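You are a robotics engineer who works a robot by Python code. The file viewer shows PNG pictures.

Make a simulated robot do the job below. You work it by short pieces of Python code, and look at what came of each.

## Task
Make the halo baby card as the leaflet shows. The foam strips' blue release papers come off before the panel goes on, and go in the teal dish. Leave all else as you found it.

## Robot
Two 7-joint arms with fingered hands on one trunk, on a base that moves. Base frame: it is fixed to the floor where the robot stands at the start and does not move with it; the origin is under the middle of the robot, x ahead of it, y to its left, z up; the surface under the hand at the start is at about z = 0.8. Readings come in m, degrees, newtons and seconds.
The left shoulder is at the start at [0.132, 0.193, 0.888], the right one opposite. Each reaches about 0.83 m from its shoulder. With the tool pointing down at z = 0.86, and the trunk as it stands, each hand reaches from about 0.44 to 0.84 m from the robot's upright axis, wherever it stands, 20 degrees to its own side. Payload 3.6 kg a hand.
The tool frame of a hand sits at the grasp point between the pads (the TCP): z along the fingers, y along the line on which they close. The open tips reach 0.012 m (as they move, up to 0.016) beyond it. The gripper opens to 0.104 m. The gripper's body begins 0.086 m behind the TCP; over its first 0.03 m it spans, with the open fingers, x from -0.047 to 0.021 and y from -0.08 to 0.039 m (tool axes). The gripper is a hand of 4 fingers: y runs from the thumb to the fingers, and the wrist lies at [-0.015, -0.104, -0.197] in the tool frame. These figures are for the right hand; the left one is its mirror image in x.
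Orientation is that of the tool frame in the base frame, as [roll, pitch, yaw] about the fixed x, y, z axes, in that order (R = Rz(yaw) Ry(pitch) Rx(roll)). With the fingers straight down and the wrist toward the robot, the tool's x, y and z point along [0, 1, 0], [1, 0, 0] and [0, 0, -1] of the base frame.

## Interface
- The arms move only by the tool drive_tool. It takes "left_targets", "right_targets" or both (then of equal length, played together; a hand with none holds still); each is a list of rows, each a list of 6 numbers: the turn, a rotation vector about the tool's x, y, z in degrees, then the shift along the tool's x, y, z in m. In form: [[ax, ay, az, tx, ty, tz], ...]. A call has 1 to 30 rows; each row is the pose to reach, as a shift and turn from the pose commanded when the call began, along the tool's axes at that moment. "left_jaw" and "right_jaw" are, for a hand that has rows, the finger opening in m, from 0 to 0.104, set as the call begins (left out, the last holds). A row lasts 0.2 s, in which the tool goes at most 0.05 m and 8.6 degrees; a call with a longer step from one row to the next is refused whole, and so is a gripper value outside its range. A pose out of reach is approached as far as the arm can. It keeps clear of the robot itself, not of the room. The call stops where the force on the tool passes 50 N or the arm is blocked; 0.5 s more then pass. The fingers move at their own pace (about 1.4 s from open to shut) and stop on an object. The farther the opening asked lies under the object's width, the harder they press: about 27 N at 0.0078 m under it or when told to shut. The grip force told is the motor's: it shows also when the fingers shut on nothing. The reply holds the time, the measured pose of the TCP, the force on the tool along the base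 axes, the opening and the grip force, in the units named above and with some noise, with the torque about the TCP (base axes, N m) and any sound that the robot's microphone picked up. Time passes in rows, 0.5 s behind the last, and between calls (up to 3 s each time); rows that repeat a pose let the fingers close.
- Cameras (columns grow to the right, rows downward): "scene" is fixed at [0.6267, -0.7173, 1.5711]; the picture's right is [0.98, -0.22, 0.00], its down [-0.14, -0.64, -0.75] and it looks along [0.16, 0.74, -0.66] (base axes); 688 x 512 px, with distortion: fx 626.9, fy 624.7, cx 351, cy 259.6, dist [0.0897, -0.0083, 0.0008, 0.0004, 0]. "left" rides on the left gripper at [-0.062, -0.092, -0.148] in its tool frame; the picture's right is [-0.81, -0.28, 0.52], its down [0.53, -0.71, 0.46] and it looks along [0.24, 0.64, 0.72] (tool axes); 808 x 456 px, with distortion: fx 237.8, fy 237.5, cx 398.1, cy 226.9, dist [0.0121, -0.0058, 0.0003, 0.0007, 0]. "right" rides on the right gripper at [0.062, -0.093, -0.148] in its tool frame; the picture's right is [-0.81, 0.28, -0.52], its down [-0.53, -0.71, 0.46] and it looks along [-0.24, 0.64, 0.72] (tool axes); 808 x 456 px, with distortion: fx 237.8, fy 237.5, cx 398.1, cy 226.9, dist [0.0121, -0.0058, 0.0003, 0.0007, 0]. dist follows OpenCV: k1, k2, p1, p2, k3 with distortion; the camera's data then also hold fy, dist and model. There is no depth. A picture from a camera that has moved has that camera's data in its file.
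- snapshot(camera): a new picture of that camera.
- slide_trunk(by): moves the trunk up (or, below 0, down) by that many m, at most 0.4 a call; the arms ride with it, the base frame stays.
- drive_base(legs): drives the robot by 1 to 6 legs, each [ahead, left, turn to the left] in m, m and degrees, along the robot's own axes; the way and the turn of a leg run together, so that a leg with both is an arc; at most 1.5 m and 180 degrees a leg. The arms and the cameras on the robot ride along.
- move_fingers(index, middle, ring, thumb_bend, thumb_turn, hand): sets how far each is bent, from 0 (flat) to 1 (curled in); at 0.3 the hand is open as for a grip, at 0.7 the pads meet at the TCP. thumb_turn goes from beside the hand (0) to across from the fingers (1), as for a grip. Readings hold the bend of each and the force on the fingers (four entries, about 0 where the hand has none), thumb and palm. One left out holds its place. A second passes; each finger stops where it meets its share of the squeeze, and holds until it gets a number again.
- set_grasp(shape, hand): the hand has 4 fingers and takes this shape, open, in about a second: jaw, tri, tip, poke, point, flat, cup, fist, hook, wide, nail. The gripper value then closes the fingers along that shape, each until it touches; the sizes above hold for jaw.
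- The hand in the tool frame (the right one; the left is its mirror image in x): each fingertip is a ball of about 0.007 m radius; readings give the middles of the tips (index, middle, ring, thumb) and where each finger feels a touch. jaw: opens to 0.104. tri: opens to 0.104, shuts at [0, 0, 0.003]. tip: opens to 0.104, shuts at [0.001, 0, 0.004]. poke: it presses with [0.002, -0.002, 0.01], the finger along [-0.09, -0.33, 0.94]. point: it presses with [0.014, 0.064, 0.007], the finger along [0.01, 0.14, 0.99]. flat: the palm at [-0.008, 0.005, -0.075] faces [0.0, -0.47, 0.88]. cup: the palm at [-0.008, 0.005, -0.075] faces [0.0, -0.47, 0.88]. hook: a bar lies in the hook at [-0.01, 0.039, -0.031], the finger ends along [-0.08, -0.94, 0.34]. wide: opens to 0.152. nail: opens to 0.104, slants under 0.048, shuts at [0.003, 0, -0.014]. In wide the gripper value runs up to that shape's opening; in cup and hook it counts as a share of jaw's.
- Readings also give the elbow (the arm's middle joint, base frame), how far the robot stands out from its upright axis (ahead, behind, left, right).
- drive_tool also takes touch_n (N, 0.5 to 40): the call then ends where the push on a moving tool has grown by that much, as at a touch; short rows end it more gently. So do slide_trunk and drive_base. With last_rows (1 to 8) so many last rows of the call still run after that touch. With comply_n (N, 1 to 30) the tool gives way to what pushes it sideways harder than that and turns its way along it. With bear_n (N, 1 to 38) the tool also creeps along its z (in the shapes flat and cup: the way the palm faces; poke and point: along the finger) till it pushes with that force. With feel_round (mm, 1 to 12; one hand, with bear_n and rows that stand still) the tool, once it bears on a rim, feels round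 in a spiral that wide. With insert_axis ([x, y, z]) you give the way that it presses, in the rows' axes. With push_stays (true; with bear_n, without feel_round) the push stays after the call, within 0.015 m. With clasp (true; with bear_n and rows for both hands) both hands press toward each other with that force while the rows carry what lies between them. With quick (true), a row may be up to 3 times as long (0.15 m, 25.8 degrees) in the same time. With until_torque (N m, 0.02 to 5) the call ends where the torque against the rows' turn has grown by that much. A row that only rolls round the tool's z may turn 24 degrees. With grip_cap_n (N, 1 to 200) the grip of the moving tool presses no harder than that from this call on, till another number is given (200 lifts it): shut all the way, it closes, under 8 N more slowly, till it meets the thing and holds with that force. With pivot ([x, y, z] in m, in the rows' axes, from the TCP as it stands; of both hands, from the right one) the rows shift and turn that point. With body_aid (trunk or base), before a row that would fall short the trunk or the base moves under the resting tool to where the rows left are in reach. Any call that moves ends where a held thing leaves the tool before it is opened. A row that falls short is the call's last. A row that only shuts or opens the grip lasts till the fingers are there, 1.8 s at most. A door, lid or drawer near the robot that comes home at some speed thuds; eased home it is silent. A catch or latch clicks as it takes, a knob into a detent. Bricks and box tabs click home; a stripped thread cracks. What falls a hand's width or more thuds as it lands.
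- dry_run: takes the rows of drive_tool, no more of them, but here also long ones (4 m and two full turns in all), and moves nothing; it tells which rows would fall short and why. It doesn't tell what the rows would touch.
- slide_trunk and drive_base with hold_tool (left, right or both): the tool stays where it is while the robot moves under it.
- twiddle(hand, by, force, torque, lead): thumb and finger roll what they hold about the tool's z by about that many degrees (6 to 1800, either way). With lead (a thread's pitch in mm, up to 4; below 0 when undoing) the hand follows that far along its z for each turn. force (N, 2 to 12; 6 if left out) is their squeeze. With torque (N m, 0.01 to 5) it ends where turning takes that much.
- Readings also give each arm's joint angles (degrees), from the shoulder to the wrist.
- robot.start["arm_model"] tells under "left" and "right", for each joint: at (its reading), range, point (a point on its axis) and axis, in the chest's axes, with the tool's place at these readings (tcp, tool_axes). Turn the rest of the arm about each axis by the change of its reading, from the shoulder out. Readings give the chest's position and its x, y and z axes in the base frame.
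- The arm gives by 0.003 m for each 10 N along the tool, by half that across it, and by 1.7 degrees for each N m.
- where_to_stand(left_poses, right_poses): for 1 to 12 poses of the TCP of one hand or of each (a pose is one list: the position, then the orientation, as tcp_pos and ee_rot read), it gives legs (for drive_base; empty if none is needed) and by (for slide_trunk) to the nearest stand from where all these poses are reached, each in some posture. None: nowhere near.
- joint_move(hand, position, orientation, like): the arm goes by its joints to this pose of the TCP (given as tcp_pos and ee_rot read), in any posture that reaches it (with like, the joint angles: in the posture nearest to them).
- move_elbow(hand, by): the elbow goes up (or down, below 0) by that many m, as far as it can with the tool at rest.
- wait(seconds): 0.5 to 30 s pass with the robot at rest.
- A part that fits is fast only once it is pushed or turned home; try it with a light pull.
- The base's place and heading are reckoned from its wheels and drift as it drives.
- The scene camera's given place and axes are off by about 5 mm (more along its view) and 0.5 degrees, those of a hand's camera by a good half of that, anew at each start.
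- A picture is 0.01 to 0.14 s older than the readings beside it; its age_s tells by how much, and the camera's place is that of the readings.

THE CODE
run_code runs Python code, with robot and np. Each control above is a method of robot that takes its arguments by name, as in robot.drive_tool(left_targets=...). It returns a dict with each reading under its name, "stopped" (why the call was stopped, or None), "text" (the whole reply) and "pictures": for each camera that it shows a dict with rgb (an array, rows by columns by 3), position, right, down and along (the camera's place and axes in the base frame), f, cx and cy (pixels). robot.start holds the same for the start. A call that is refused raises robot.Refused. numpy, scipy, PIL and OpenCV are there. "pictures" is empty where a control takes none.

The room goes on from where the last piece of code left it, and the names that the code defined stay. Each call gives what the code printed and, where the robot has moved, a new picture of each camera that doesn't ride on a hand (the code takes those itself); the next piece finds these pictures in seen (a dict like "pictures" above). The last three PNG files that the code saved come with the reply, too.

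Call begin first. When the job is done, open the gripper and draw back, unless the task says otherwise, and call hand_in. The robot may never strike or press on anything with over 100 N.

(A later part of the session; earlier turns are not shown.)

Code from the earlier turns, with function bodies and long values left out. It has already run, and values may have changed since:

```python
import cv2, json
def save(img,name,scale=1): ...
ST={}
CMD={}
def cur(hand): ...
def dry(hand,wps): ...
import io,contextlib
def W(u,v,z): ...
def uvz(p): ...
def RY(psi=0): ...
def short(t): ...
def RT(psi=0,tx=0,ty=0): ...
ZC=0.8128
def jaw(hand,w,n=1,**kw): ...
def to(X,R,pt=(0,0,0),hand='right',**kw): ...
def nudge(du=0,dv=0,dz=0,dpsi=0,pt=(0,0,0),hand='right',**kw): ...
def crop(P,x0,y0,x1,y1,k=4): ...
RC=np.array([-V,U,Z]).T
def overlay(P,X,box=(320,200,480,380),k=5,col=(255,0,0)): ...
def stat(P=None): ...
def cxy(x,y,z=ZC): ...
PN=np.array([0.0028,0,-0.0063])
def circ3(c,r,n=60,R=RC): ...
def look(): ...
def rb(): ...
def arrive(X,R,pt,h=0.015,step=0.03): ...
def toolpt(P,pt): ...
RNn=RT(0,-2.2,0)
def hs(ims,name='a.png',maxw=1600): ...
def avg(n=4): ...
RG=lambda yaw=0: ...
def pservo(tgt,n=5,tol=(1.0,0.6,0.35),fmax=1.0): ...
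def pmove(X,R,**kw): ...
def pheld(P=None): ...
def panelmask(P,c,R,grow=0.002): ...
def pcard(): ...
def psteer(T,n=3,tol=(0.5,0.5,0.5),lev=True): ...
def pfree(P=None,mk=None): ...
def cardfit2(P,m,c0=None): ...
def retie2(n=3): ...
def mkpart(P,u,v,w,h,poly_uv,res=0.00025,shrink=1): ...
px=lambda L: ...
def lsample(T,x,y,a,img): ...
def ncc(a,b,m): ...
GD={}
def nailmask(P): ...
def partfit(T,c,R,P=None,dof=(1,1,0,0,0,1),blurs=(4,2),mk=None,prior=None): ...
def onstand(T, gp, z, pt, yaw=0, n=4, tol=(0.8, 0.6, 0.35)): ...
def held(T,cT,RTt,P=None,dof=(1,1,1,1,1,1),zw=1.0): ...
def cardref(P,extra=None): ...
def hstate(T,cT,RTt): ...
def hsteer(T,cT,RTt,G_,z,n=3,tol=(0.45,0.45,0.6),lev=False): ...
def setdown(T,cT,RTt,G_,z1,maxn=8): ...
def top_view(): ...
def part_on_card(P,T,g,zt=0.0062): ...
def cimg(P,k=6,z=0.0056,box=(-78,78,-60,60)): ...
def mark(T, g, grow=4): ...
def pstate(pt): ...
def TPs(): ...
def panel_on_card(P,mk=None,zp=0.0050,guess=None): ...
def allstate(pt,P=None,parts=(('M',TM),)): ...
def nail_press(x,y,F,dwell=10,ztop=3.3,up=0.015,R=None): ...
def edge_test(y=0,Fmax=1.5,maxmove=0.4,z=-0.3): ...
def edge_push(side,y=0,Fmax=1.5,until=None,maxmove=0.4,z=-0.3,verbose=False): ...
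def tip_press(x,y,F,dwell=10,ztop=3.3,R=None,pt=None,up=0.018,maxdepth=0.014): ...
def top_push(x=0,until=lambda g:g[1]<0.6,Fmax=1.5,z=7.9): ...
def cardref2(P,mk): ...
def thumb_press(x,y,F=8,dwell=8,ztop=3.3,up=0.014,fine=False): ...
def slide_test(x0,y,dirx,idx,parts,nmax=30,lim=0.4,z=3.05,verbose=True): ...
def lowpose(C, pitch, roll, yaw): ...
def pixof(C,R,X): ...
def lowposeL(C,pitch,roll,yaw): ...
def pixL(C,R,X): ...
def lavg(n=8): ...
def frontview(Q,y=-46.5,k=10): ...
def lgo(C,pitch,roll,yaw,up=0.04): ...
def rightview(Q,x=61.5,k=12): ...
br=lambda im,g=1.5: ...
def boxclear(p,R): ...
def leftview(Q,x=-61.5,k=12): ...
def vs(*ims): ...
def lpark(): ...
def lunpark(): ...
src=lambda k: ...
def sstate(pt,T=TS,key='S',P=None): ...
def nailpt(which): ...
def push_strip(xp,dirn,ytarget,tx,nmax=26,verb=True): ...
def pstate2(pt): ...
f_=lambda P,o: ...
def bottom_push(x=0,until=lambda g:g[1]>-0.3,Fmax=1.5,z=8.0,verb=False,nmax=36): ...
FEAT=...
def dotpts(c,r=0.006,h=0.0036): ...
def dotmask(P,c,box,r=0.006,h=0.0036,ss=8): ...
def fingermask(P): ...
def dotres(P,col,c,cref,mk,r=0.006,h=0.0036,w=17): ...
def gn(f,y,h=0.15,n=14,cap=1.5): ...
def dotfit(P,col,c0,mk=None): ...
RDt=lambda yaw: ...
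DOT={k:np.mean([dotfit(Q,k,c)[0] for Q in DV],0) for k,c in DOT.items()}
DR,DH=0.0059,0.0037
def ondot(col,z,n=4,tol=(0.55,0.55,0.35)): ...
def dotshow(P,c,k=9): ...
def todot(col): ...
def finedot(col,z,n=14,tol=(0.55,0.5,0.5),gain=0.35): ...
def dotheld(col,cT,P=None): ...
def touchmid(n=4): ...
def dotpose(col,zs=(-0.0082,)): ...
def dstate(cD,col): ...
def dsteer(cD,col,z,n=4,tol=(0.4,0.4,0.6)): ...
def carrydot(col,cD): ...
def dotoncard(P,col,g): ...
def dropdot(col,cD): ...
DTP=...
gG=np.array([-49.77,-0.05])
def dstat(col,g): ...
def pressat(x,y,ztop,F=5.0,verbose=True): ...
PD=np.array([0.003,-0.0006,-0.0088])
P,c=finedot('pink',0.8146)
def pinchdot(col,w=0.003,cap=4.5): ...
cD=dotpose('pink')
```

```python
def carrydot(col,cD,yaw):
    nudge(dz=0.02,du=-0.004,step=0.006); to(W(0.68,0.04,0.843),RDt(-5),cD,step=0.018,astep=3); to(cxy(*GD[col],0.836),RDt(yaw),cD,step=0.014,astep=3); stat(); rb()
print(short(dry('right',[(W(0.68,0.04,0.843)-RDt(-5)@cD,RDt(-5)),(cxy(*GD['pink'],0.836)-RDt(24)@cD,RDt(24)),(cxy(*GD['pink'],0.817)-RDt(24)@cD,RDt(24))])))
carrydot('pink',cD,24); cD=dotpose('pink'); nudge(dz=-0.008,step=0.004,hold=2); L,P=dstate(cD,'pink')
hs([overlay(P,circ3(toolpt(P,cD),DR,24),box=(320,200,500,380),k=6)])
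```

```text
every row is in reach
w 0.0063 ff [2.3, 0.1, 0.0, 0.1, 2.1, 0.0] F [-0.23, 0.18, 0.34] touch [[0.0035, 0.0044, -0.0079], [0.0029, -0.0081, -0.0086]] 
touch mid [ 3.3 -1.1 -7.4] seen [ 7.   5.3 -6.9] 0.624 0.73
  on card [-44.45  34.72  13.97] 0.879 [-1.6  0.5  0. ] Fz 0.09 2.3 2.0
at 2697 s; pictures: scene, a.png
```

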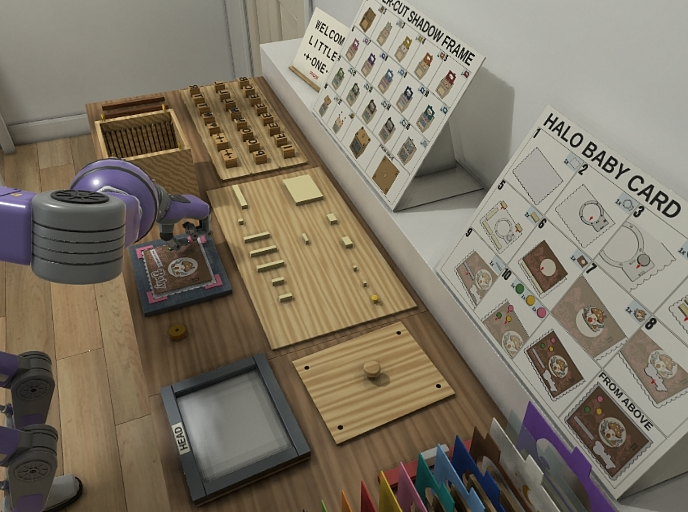

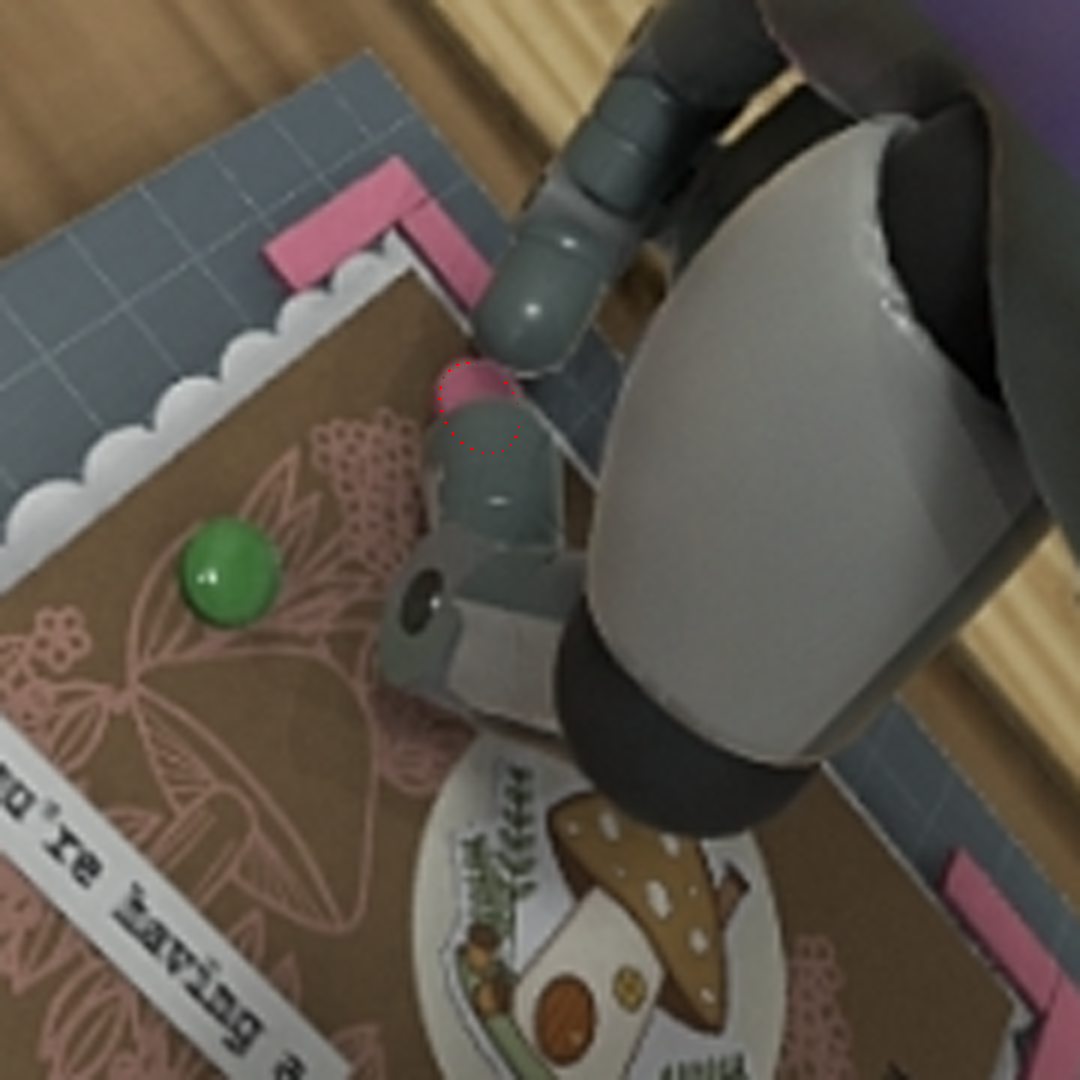

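```python
def dropdot(col,cD,z1=6.2):
    L,P=dsteer(cD,col,z1,n=5,tol=(0.4,0.4,0.7))
    for i in range(10):
        if ST['right_mean force'][2]>0.7: break
        d=(np.array(GD[col])-L[:2])*0.3/1000; nudge(du=d[1],dv=-d[0],dz=-0.0004,hold=3); L,P=dstate(cD,col)
    stat(); jaw('right',0.0135,6); stat(); P=look(); save(crop(P,350,220,450,320,6),'b.png'); nudge(dz=0.004,step=0.002); nudge(dz=0.018,step=0.008); to(cxy(0,20,0.85),RY(0),PD)
    P=top_view(); print(col,dotoncard(P,col,GD[col]),'target',GD[col]); hs([cimg(P,8,z=0.0037)]); return P
P=dropdot('pink',cD)
```

```text
on card [-44.46  34.71  13.98] 0.879 [-1.6  0.5  0. ] Fz 0.09 2.3 2.0
  on card [-44.88  33.67   6.88] 0.891 [-1.4  1.4  0.9] Fz 0.07 2.3 2.0
  on card [-44.81  33.72   7.  ] 0.896 [-1.4  1.4  0.8] Fz -0.31 2.3 2.1
  on card [-44.45  34.6    6.13] 0.895 [-1.6  1.3  0.6] Fz -0.39 2.3 2.1
  on card [-45.71  34.16   5.87] 0.898 [-1.4  0.6  1.3] Fz 0.04 2.3 2.0
  on card [-44.83  33.65   6.05] 0.895 [-1.2  1.   1. ] Fz -0.14 2.3 2.1
  on card [-44.88  33.66   6.08] 0.899 [-1.2  1.   1. ] Fz -0.45 2.3 2.1
  on card [-44.88  33.66   6.08] 0.895 [-1.2  1.   1. ] Fz -0.03 2.4 2.0
  on card [-44.5   34.64   5.13] 0.894 [-1.   0.4 -0.5] Fz -0.22 2.3 2.1
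  on card [-44.88  33.65   5.14] 0.894 [-1.5  0.7  0.4] Fz -0.08 2.3 2.1
  on card [-45.64  33.98   4.57] 0.888 [-1.3  0.   0.2] Fz 0.67 2.3 2.1
  on card [-45.57  34.02   4.49] 0.89 [-1.2  0.1  0.3] Fz -0.04 2.3 2.0
  on card [-45.44  34.17   3.94] 0.896 [-0.9 -0.6  2. ] Fz 1.78 3.3 2.5
w 0.0064 ff [3.3, 0.0, 0.0, 0.1, 2.5, 0.1] F [-0.03, 0.15, 1.78] touch [[0.0037, 0.0056, -0.0079], [0.0046, -0.0073, -0.0081]] 
w 0.0148 ff [0.1, 0.0, 0.0, 0.1, 1.5, 0.0] F [0.24, -0.02, 1.41] touch [[0.0021, -0.017, -0.0077]] 
pink (array([-46.04,  34.28]), 0.915, 1.0, 0.988) target [-44.9544  34.0884]
at 2715 s; pictures: scene, b.png, a.png
```

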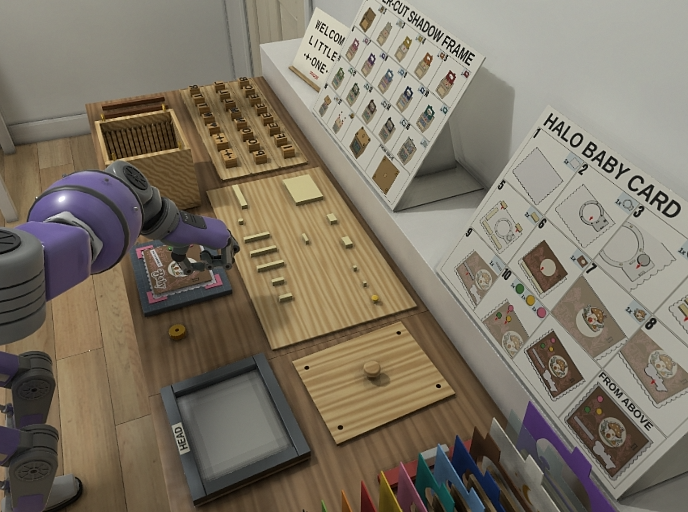

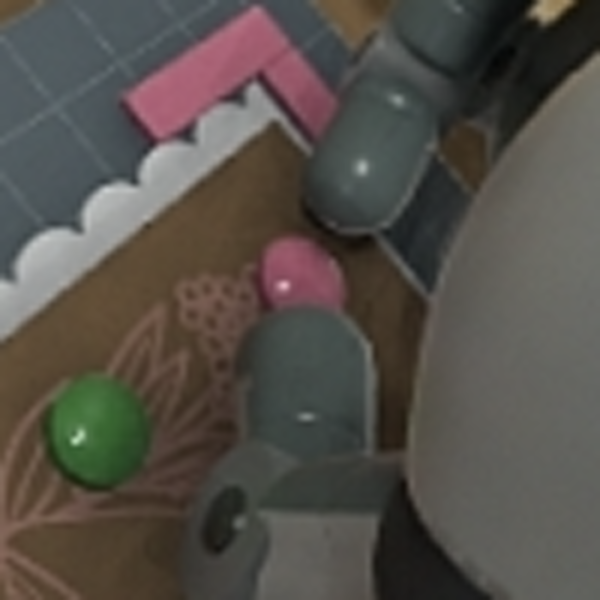

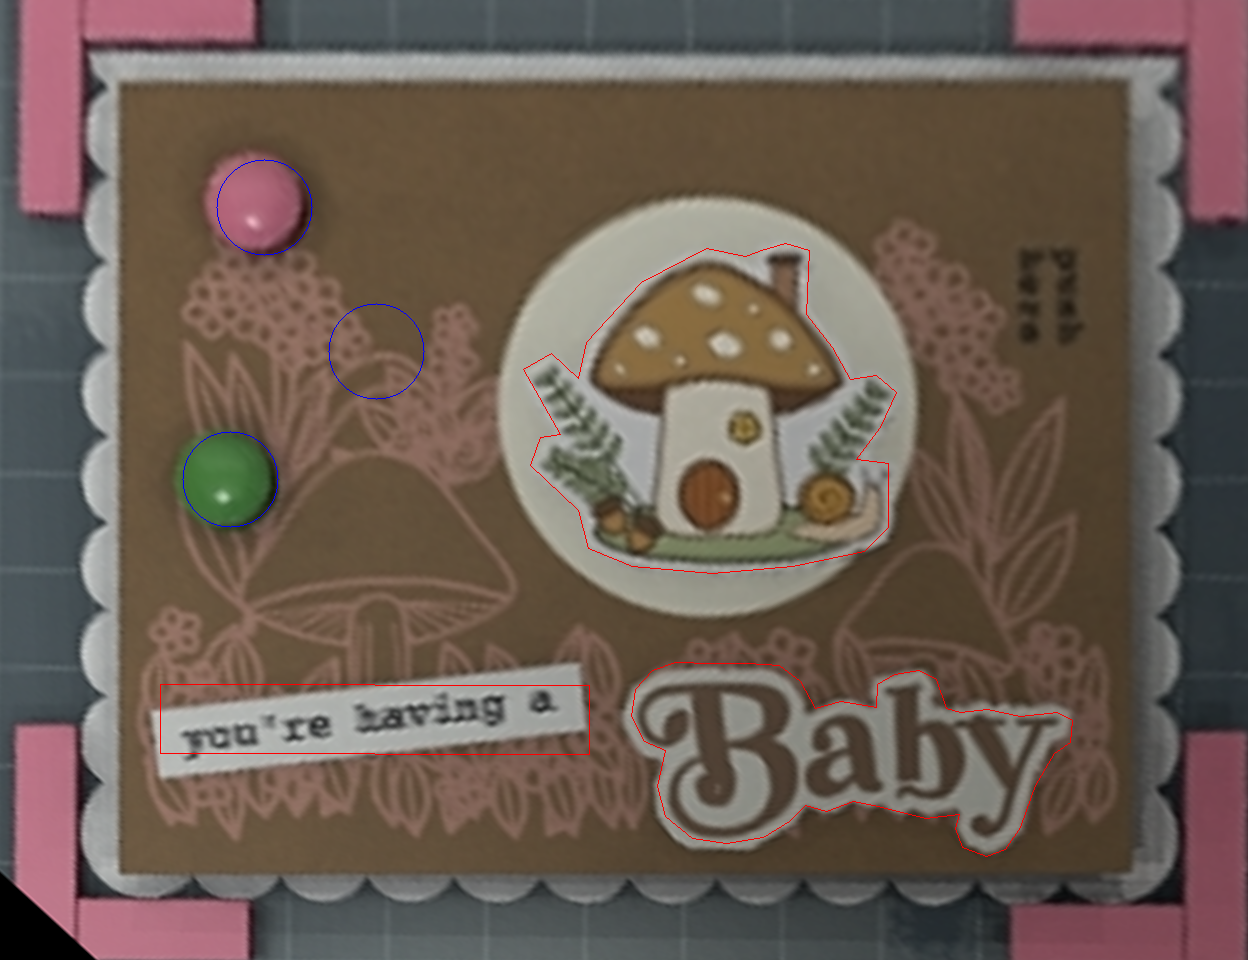

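```python
gP=np.array([-45.55,34.3]); mark(DTP,[*gP,0],grow=2)
jaw('right',0.001,9,grip_cap_n=4); rb()
RN0=RNn.copy(); RNn=RT(24,-2.2,0); pressat(-45.5,34.5,7.0); RNn=RN0
to(cxy(0,20,0.85),RY(0),PD); P=top_view(); print(dotoncard(P,'pink',gP),dotoncard(P,'green',gG),panel_on_card(P)[:3])
to(W(0.70,-0.07,0.87),RDt(-15),PD); rb(); YD=-30
P,c=todot('yellow'); P,c=finedot('yellow',0.8146)
```

```text
press (-45.5, 34.5) tip [-45.9  35.2   6.3] 0.899 F [0.04, -0.32, 6.24] [0.12, -0.33, -0.05, 2.02, 1.67, 2.43, 3.88, 4.19, 6.14] touch [array([-38.5,  19.9,   7. ])] None
(array([-46.08,  34.32]), 0.907, 1.0, 0.987) (array([-49.84,  -0.07]), 0.992, 1.0, 0.986) (array([ 0.28, -1.2 ,  0.51]), 0.985, 304)
  dot [ 0.8175 -0.1227] 0.858 0.85 to go [ 0.8 -0.2 -8.6] F [-0.18, -0.06, 0.11] 0.1
  dot [ 0.817  -0.1211] 0.81 0.84 to go [0.  1.3 1.1] F [0.07, 0.08, 0.03] 0.0
  dot [ 0.8179 -0.1213] 0.775 0.79 to go [-0.3  0.2  0.4] F [0.07, -0.24, -0.19] 0.1
  dot [ 0.818  -0.1213] 0.775 0.8 to go [-0.1  0.2 -6.1] F [0.07, -0.24, -0.19] 0.1
  dot [ 0.8178 -0.1227] 0.801 0.93 to go [ 0.3 -1.2 -0.4] F [0.02, -0.08, 0.06] 0.1
  dot [ 0.8179 -0.1226] 0.8 0.93 to go [ 0.4 -1.  -0.5] F [-0.28, 0.0, 0.13] 0.1
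  dot [ 0.8179 -0.1227] 0.803 0.94 to go [ 0.4 -1.1 -4.7] F [-0.28, 0.0, 0.13] 0.1
  dot [ 0.8178 -0.1243] 0.852 0.99 to go [ 0.6 -0.4 -0.8] F [-0.16, 0.07, 0.14] 0.1
  dot [ 0.8186 -0.1244] 0.833 0.99 to go [ 0.1 -0.2 -0.5] F [-0.03, -0.13, -0.23] 0.1
  dot [ 0.8186 -0.1245] 0.832 0.99 to go [ 0.1  0.  -0.6] F [-0.28, 0.24, 0.28] 0.1
  dot [ 0.8183 -0.123 ] 0.85 0.99 to go [-0.3  0.5  1. ] F [0.06, 0.19, 0.04] 0.1
  dot [ 0.8183 -0.123 ] 0.845 0.99 to go [-0.4  0.6  0.9] F [-0.35, 0.29, 0.27] 0.1
  dot [ 0.8188 -0.1241] 0.826 0.98 to go [ 0.  -0.  -0.9] F [0.17, -0.31, -0.2] 0.1
[[0.0034, 0.0173, -0.0137], [-0.009, -0.0044, -0.0476], [-0.0243, -0.007, -0.0545], [0.0024, -0.0172, -0.0148]]
  to go [ 0.  -0.  -1.1] tool [-0.  -0.   1.1] 0.827 0.98 -0.2
  to go [ 0.1  0.1 -1. ] tool [ 0.2 -0.   1. ] 0.835 0.99 0.12
  to go [-0.  -1.2  0.3] tool [-1.1  0.6 -0.2] 0.844 1.0 -0.28
  to go [0.2 0.2 0.6] tool [ 0.3  0.1 -0.6] 0.854 1.0 -0.18
  to go [0.2 0.2 0.7] tool [ 0.3  0.1 -0.7] 0.855 1.0 0.6
  to go [0.2 0.7 0.2] tool [ 0.7 -0.2 -0.2] 0.847 0.99 0.15
  to go [0.1 0.4 0.2] tool [ 0.4 -0.1 -0.3] 0.847 0.99 0.32
at 2756 s; pictures: scene, a.png
```

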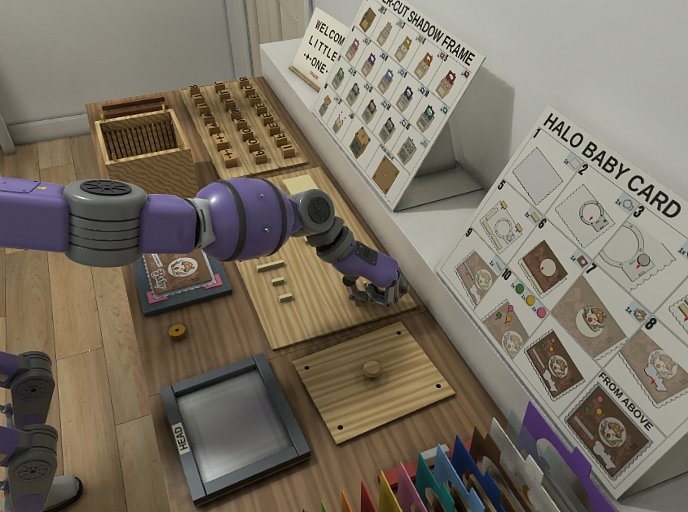

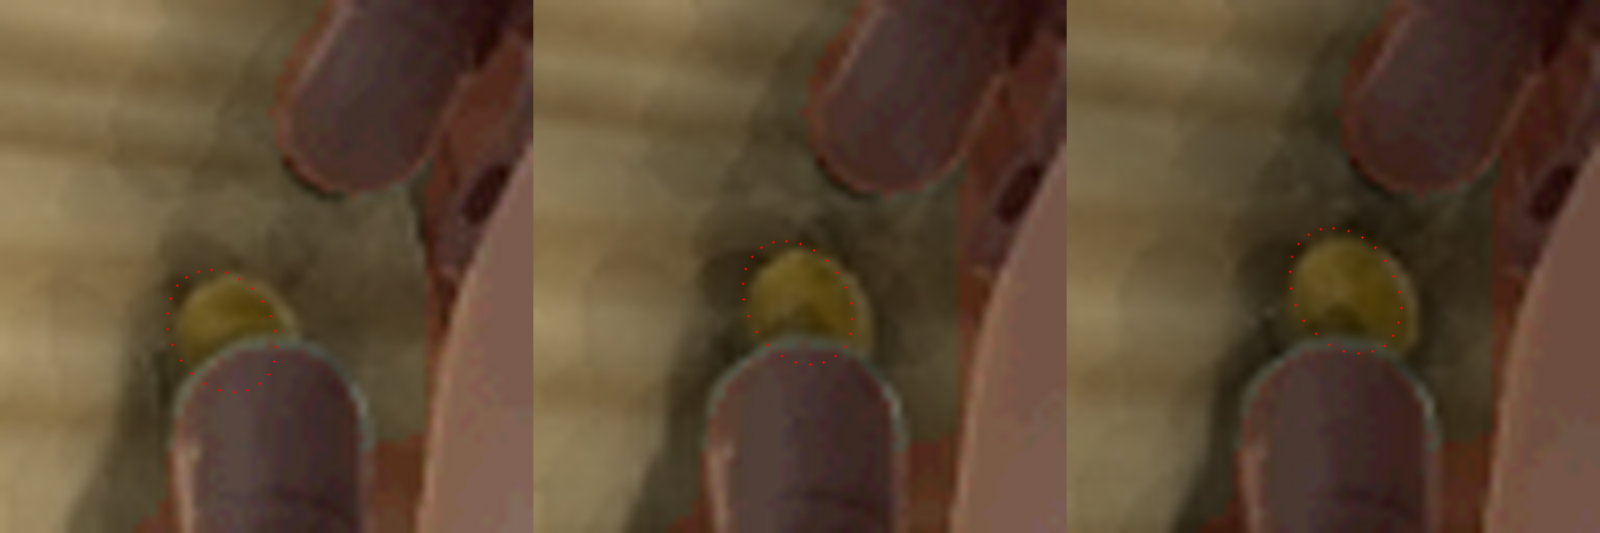

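```python
FEAT['yellow']=lambda I:np.clip((I[...,1]-I[...,2])/(I[...,1]+I[...,2]+45),0.2,0.36)
P=avg(3); c,sc,vis=dotfit(P,'yellow',DOT['yellow']); print(uvz(c),sc,vis); a=dotshow(P,c,7)
f=FEAT['yellow'](cv2.GaussianBlur(P['rgb'].astype(np.float32),(0,0),0.5))[232:296,368:432]; b=cv2.resize(((f-0.2)/0.16*255).astype(np.uint8),None,fx=7,fy=7,interpolation=cv2.INTER_CUBIC)
P,c=finedot('yellow',0.8146); hs([a,np.dstack([b]*3),dotshow(P,c,7)])
```

```text
[ 0.8166 -0.1235  0.8158] 0.901 0.97
  to go [-0.8  0.5  0.2] tool [ 0.1 -0.9 -0.3] 0.895 0.97 0.32
  to go [-0.7  0.6  0.3] tool [ 0.2 -0.9 -0.3] 0.893 0.98 0.42
  to go [-0.6  0.6  0.2] tool [ 0.2 -0.8 -0.3] 0.893 0.98 -0.07
  to go [-0.2 -0.2  0.3] tool [-0.3 -0.1 -0.3] 0.922 0.99 0.17
at 2758 s; pictures: scene, a.png
```

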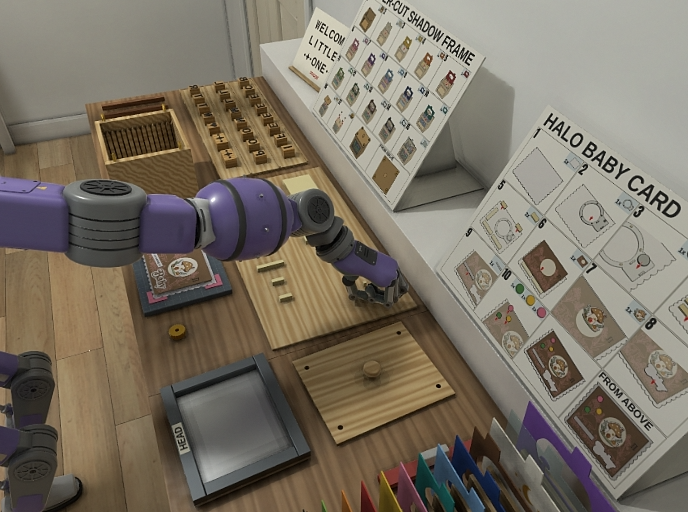

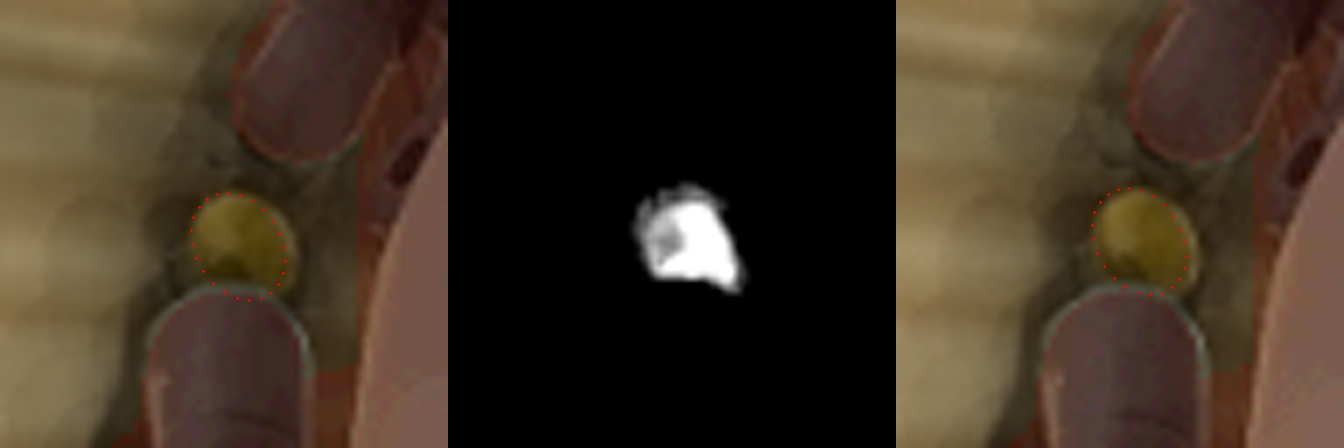

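```python
pinchdot('yellow')
if ST['right_grip_width']>0.0062 and ST['right_finger forces'][0]>1:
    print('--- back on the peg')
    for i in range(9):
        nudge(dz=-0.0008,hold=3); print(ST['right_mean force'],ST['right_grip_width'])
        if ST['right_mean force'][2]>1.8: break
    nudge(hold=5); stat()
    for i in range(9):
        r=nudge(dz=0.0006,hold=4); print(ST['right_mean force'],ST['right_grip_width'],r['stopped'])
        if r['stopped']: break
    stat()
```

```text
w 0.0112 ff [0.0, 0.0, 0.0, 0.0, 0.3, 0.0] F [-0.18, 0.16, 0.25] touch [[0.0021, -0.017, -0.0077]] 
w 0.0079 ff [2.1, 0.0, 0.1, 0.0, 4.3, 0.1] F [-1.67, 0.4, 0.81] touch [[0.0021, 0.0054, -0.0104], [0.0033, -0.0071, -0.0107]] 
w 0.0079 ff [2.3, 0.1, 0.1, 0.1, 4.3, 0.0] F [-1.41, 0.73, 2.45] touch [[0.0022, 0.0047, -0.0103], [0.0027, -0.0066, -0.0113]] 
w 0.008 ff [3.7, 0.0, 0.0, 0.0, 3.3, 0.0] F [-0.1, 0.66, 1.46] touch [[0.0025, 0.0043, -0.0101], [0.0033, -0.0057, -0.0112]] 
w 0.0079 ff [3.1, 0.0, 0.1, 0.0, 3.8, 0.1] F [-0.12, -0.19, 0.31] touch [[0.0019, 0.005, -0.0089], [0.003, -0.0064, -0.0095]] 
w 0.0079 ff [3.0, 0.0, 0.1, 0.0, 3.8, 0.0] F [0.19, 0.46, -0.22] touch [[0.0023, 0.005, -0.0085], [0.0029, -0.006, -0.0106]] 
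w 0.0079 ff [3.2, 0.0, 0.0, 0.0, 3.7, 0.0] F [0.07, 0.12, -0.17] touch [[0.0025, 0.0054, -0.0086], [0.0033, -0.0058, -0.0104]] 
w 0.0079 ff [3.1, 0.0, 0.1, 0.0, 3.6, 0.0] F [-0.07, -0.08, -0.12] touch [[0.002, 0.0055, -0.0088], [0.0029, -0.006, -0.0103]] 
--- back on the peg
[0.19, -0.38, -0.09] 0.0079
[-0.05, 0.1, -0.16] 0.0079
[0.49, 0.47, 0.3] 0.0079
[-0.16, 0.36, 0.95] 0.008
[-0.22, 0.08, 1.29] 0.008
[-1.28, 0.39, 2.44] 0.0083
w 0.0083 ff [3.9, 0.1, 0.1, 0.0, 5.0, 0.0] F [-0.73, -0.08, 2.6] touch [[0.0028, 0.0039, -0.0109], [0.0032, -0.0064, -0.0114]] 
[-0.89, -0.09, 2.4] 0.0083 None
[-0.18, 0.17, 0.42] 0.0083 None
[0.15, 0.2, -0.07] 0.0083 None
[-0.16, -0.01, 0.25] 0.0083 None
[0.23, -0.12, -0.16] 0.0074 None
[-0.14, 0.13, -0.26] 0.0074 None
[-0.02, -0.03, -0.01] 0.0074 None
[0.15, -0.13, -0.24] 0.0065 None
[-0.14, -0.02, 0.3] 0.0065 None
w 0.0065 ff [3.6, 0.1, 0.1, 0.1, 3.5, 0.0] F [-0.14, -0.02, 0.3] touch [[0.0019, 0.0054, -0.0105], [0.0029, -0.0055, -0.0102]]
at 2786 s; pictures: scene, a.png
```

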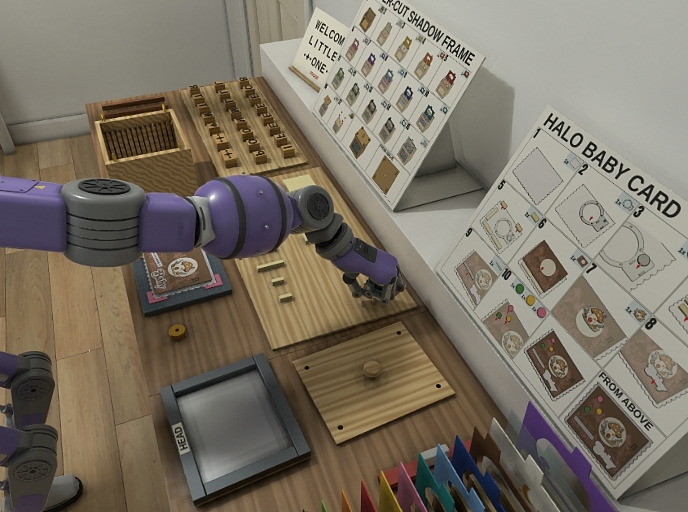

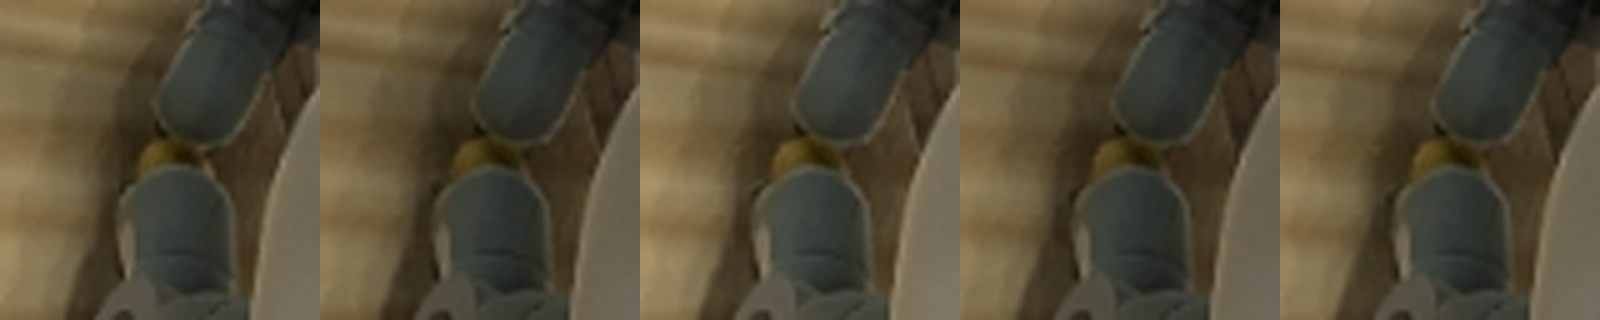

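```python
cD=dotpose('yellow'); carrydot('yellow',cD,-5); cD=dotpose('yellow'); L,P=dsteer(cD,'yellow',13)
hs([overlay(P,circ3(toolpt(P,cD),DR,24),box=(320,190,480,340),k=6)])
```

```text
touch mid [ 2.7 -0.5 -9.9] seen [ 3.4 -1.3 -9.7] 0.619 0.51
w 0.0067 ff [5.4, 0.0, 0.0, 0.0, 5.7, 0.0] F [0.0, -0.23, 0.24] touch [[0.0021, 0.0053, -0.0086], [0.0029, -0.0061, -0.0107]] 
touch mid [ 2.4 -0.4 -9.6] seen [ 3.3 -2.4 -9.3] 0.908 0.28
  on card [-32.31  17.44  23.59] 0.913 [-2.   0.9  0.6] Fz -0.07 5.4 5.7
  weak card fit 0.539 0.24
  on card [-30.06  16.3   13.58] 0.539 [-1.3  0.4  0.6] Fz 0.2 5.5 5.6
  weak card fit 0.554 0.24
  on card [-31.33  15.78  13.52] 0.554 [-1.2  0.4  0.8] Fz -0.06 5.5 5.7
at 2799 s; pictures: scene, a.png
```

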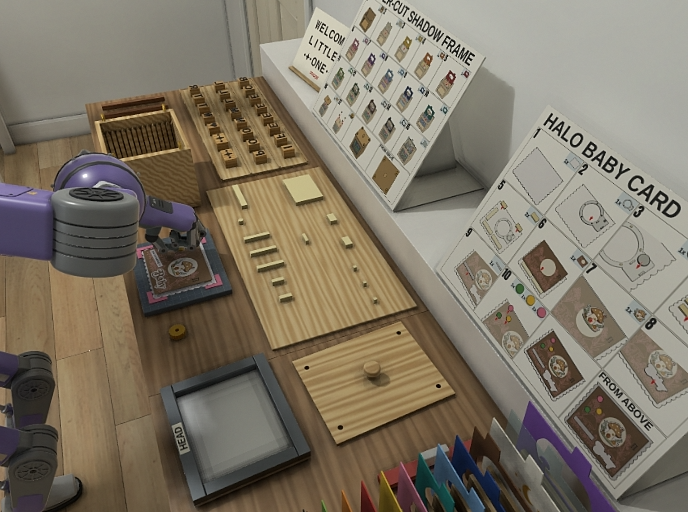

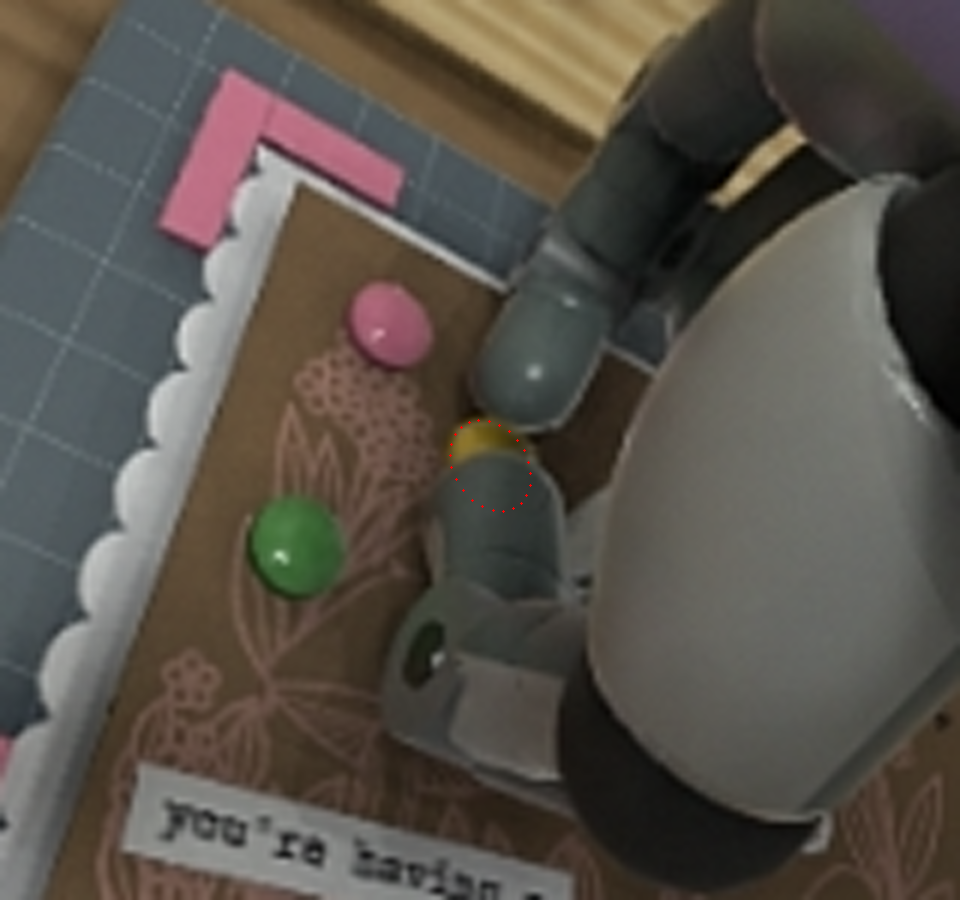

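```python
mark(DTP,[*gP,0],grow=6); mark(DTP,[*gG,0],grow=5)
cD=np.array([0.0028,-0.0007,-0.0096]); L,P=dstate(cD,'yellow')
P=dropdot('yellow',cD,z1=7.6)
```

```text
weak card fit 0.551 0.22
  on card [-31.18  16.42  13.65] 0.551 [-1.2  0.4  0.9] Fz -0.06 5.5 5.7
  weak card fit 0.556 0.22
  on card [-31.2   16.42  13.66] 0.556 [-1.2  0.4  0.9] Fz -0.06 5.5 5.7
  weak card fit 0.616 0.21
  on card [-31.36  16.46   6.96] 0.616 [-1.2  0.6  1.9] Fz -0.2 5.4 5.8
  weak card fit 0.65 0.21
  on card [-30.57  16.02   6.18] 0.65 [-1.9 -0.2  1.1] Fz 0.16 5.6 6.1
  weak card fit 0.649 0.21
  on card [-30.55  16.05   6.18] 0.649 [-1.8 -0.2  1.1] Fz 0.27 5.6 6.3
  weak card fit 0.649 0.21
  on card [-30.58  16.03   6.2 ] 0.649 [-2.  -0.3  1. ] Fz -0.12 5.6 6.2
  weak card fit 0.642 0.2
  on card [-30.55  16.03   5.84] 0.642 [-2.  -0.2  1.1] Fz 1.74 7.0 9.3
w 0.0071 ff [7.0, 0.0, 0.0, 0.0, 9.3, 0.0] F [0.27, -0.01, 1.74] touch [[0.0025, 0.0051, -0.0089], [0.003, -0.0059, -0.0097]] 
w 0.014 ff [0.1, 0.0, 0.0, 0.1, 2.0, 0.1] F [0.7, 0.0, 1.72] touch [[0.0024, -0.014, -0.0084]] 
yellow (array([-29.99,  16.58]), 0.984, 1.0, 0.988) target [-30.9578  16.1219]
at 2810 s; pictures: scene, b.png, a.png
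```

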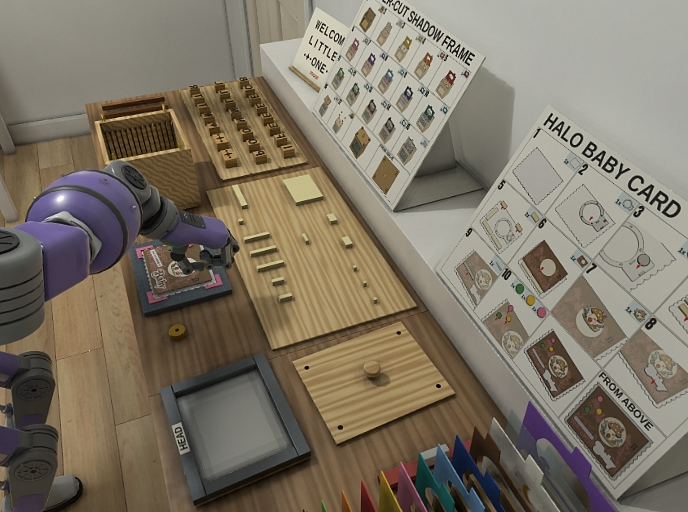

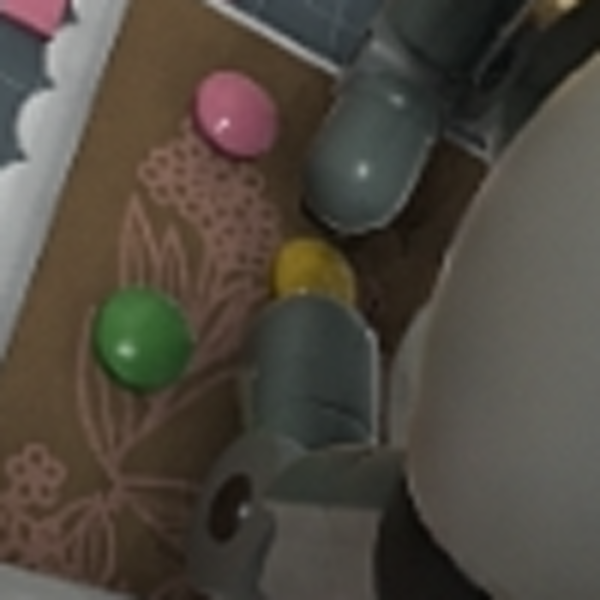

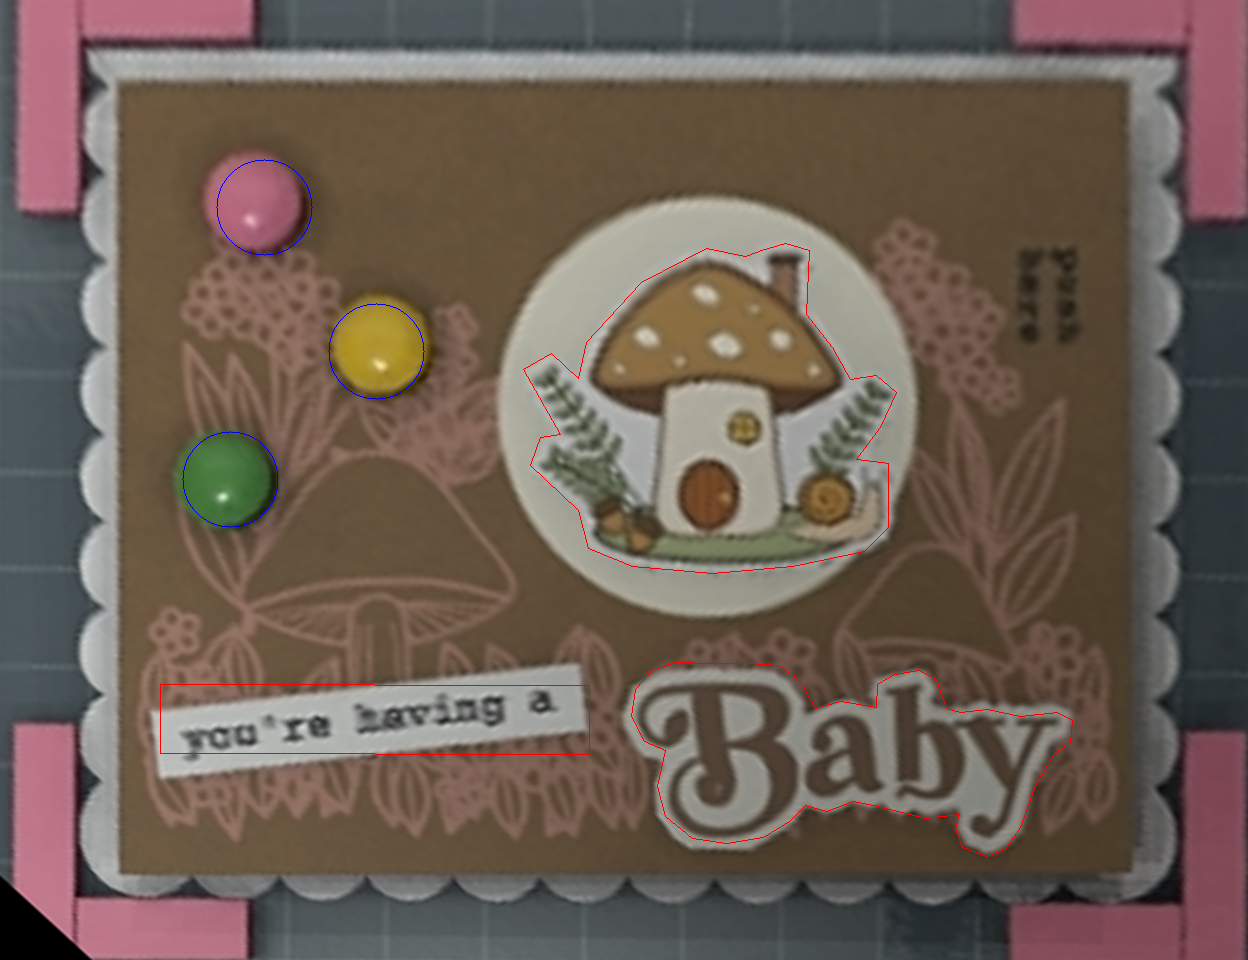

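```python
gY=np.array([-29.9,16.5]); mark(DTP,[*gY,0],grow=6); print(panel_on_card(P)[:3])
jaw('right',0.001,9,grip_cap_n=4); rb()
x0=-15.5; y0=16.8
to(cxy(x0,y0-1,0.835),RNn,PN); arrive(cxy(x0,y0-1,ZC+0.006),RNn,PN,h=0.010); nudge(hold=3)
L,g,dd=dstat('yellow',gY)
for i in range(4):
    d=(np.array([x0-1,y0,4.7])-L)/1000
    if np.abs(d).max()<0.0007: break
    nudge(du=d[1]*.7,dv=-d[0]*.7,dz=d[2]*.7,step=0.004,hold=3); L,g,dd=dstat('yellow',gY)
g0,d0=g.copy(),dd.copy(); print('--- slide')
for i in range(16):
    nudge(dv=0.0004,dz=float(np.clip(4.7-L[2],-0.5,0.5))*0.0003,hold=3); L,g,dd=dstat('yellow',gY)
    if abs(g[0]-g0[0])>0.45 or dd[0]-d0[0]<-0.6 or np.linalg.norm(ST['right_mean force'])>1.5: break
nudge(dv=-0.002,hold=2); nudge(dz=0.016,step=0.006)
```

```text
(array([ 0.3 , -1.27,  0.49]), 0.987, 303)
  tip [-14.3  17.4  11.6] panel [ 0.15 -1.39  0.52] 0.788 dot (array([-30.03,  16.58]), 0.981, 1.0, 0.783) F [0.29, -0.19, 0.25] 0.1
  weak card fit 0.709 0.25
  weak card fit 0.699 0.27
  tip [-15.5  17.2   6.3] panel [ 0.28 -1.43  0.42] 0.718 dot (array([-30.14,  16.51]), 0.977, 1.0, 0.709) F [0.05, 0.12, 0.24] 0.0
  weak card fit 0.686 0.25
  weak card fit 0.599 0.27
  tip [-15.9  16.1   5.1] panel [ 0.1  -1.5   0.47] 0.639 dot (array([-30.11,  16.63]), 0.975, 1.0, 0.686) F [0.4, -0.01, 0.5] 0.1
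--- slide
  weak card fit 0.729 0.25
  weak card fit 0.635 0.27
  tip [-16.8  16.5   5.2] panel [ 0.1  -1.45  0.51] 0.65 dot (array([-30.18,  16.64]), 0.977, 1.0, 0.729) F [0.11, 0.13, -0.15] 0.1
  weak card fit 0.732 0.25
  weak card fit 0.643 0.27
  tip [-16.8  16.5   5.2] panel [ 0.11 -1.43  0.48] 0.653 dot (array([-30.16,  16.65]), 0.977, 1.0, 0.732) F [-0.38, -0.38, -0.1] 0.1
  weak card fit 0.731 0.25
  weak card fit 0.654 0.27
  tip [-17.7  16.9   5.2] panel [ 0.04 -1.5   0.49] 0.656 dot (array([-30.08,  16.58]), 0.974, 1.0, 0.731) F [0.07, -0.05, 0.3] 0.2
  weak card fit 0.735 0.25
  weak card fit 0.663 0.27
  tip [-17.7  16.9   5.2] panel [ 0.07 -1.5   0.47] 0.664 dot (array([-30.11,  16.59]), 0.971, 1.0, 0.735) F [-0.16, 0.22, 0.15] 0.1
  weak card fit 0.736 0.25
  weak card fit 0.66 0.27
  tip [-17.7  16.9   5.2] panel [ 0.05 -1.5   0.47] 0.664 dot (array([-30.15,  16.5 ]), 0.974, 1.0, 0.736) F [-0.33, -0.49, 0.18] 0.1
  weak card fit 0.748 0.24
  weak card fit 0.685 0.27
  tip [-18.6  17.3   5.2] panel [ 0.04 -1.52  0.49] 0.686 dot (array([-30.18,  16.58]), 0.973, 1.0, 0.748) F [0.01, 0.02, -0.31] 0.1
  weak card fit 0.747 0.25
  weak card fit 0.691 0.27
  tip [-18.5  17.4   5.2] panel [ 0.06 -1.54  0.44] 0.693 dot (array([-30.18,  16.54]), 0.969, 1.0, 0.747) F [-0.18, 0.25, 0.22] 0.0
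  weak card fit 0.729 0.27
  tip [-19.6  17.7   5.3] panel [ 0.13 -1.53  0.42] 0.732 dot (array([-31.12,  16.75]), 0.97, 1.0, 0.759) F [-0.49, -0.64, 0.1] 0.1
at 2827 s; pictures: scene
```

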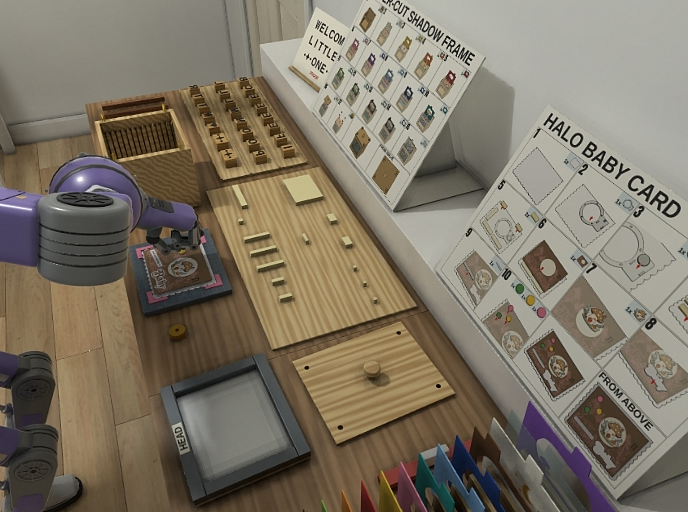

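```python
gY=np.array([-31.1,16.7]); mark(DTP,[*gY,0],grow=6)
RNn=RT(-5,-2.2,0); pressat(-31.1,16.9,7.0); RNn=RN0
def quietly(f,*a,**k):
    b=io.StringIO()
    with contextlib.redirect_stdout(b): o=f(*a,**k)
    return o,b.getvalue().strip().split('\n')[-1]
def dot_test(col,gD,sidex=1,R=None):
    R=RNn if R is None else R; ax=(RC.T@R)[:2,0]; ax=-ax/np.linalg.norm(ax)*sidex   # from the dot toward the nails
    s0=gD+ax*13.5
    to(cxy(s0[0],s0[1]-1.3,0.835),R,PN); arrive(cxy(s0[0],s0[1]-1.3,ZC+0.006),R,PN,h=0.010); nudge(hold=3)
    (L,g,dd),t=quietly(dstat,col,gD)
    for i in range(4):
        d=(np.array([*s0,4.7])-L)/1000
        if np.abs(d).max()<0.0007: break
        nudge(du=d[1]*.7,dv=-d[0]*.7,dz=d[2]*.7,step=0.004,hold=3); (L,g,dd),t=quietly(dstat,col,gD)
    g0,d0=g.copy(),dd.copy(); print(t)
    for i in range(16):
        nudge(du=-ax[1]*0.0004,dv=ax[0]*0.0004,dz=float(np.clip(4.7-L[2],-0.5,0.5))*0.0003,hold=3); (L,g,dd),t=quietly(dstat,col,gD)
        if np.abs(g-g0)[:2].max()>0.4 or abs(g[2]-g0[2])>0.35 or np.abs(dd-d0).max()>0.6 or np.linalg.norm(ST['right_mean force'])>1.5 or (L[:2]-gD)@ax<9.5: break
    print(t); print(col,'panel moved',(g-g0).round(2),'dot moved on panel',(dd-d0).round(2))
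    nudge(du=ax[1]*0.002,dv=-ax[0]*0.002,hold=2); nudge(dz=0.016,step=0.006)
dot_test('yellow',gY)
to(cxy(0,20,0.85),RY(0),PD); P=top_view(); print(dotoncard(P,'yellow',gY),dotoncard(P,'pink',gP),dotoncard(P,'green',gG),panel_on_card(P)[:3])
```

```text
weak card fit 0.686 0.25
  weak card fit 0.458 0.24
  weak card fit 0.548 0.23
press (-31.1, 16.9) tip [-31.1  16.9   5.7] 0.548 F [0.27, -1.1, 6.77] [-0.29, -0.59, 0.01, 0.16, -0.09, 2.06, 2.73, 2.83, 4.16, 4.39, 6.57] touch [array([-32. ,   2.8,   7.3])] None
  tip [-17.3  17.    4.3] panel [ 0.03 -1.45  0.55] 0.619 dot (array([-30.06,  16.22]), 0.975, 1.0, 0.69) F [-0.19, 0.03, -0.21] 0.0
  tip [-18.2  16.7   4.2] panel [-1.07 -1.12  0.82] 0.584 dot (array([-30.02,  16.17]), 0.965, 1.0, 0.72) F [0.05, -0.06, -0.14] 0.1
yellow panel moved [-1.1   0.33  0.27] dot moved on panel [ 0.04 -0.05]
(array([-30.07,  16.16]), 0.988, 1.0, 0.988) (array([-46.1 ,  34.34]), 0.916, 1.0, 0.988) (array([-49.87,  -0.07]), 0.993, 1.0, 0.988) (array([-0.76, -1.  ,  0.79]), 0.987, 306)
at 2858 s; pictures: scene
```

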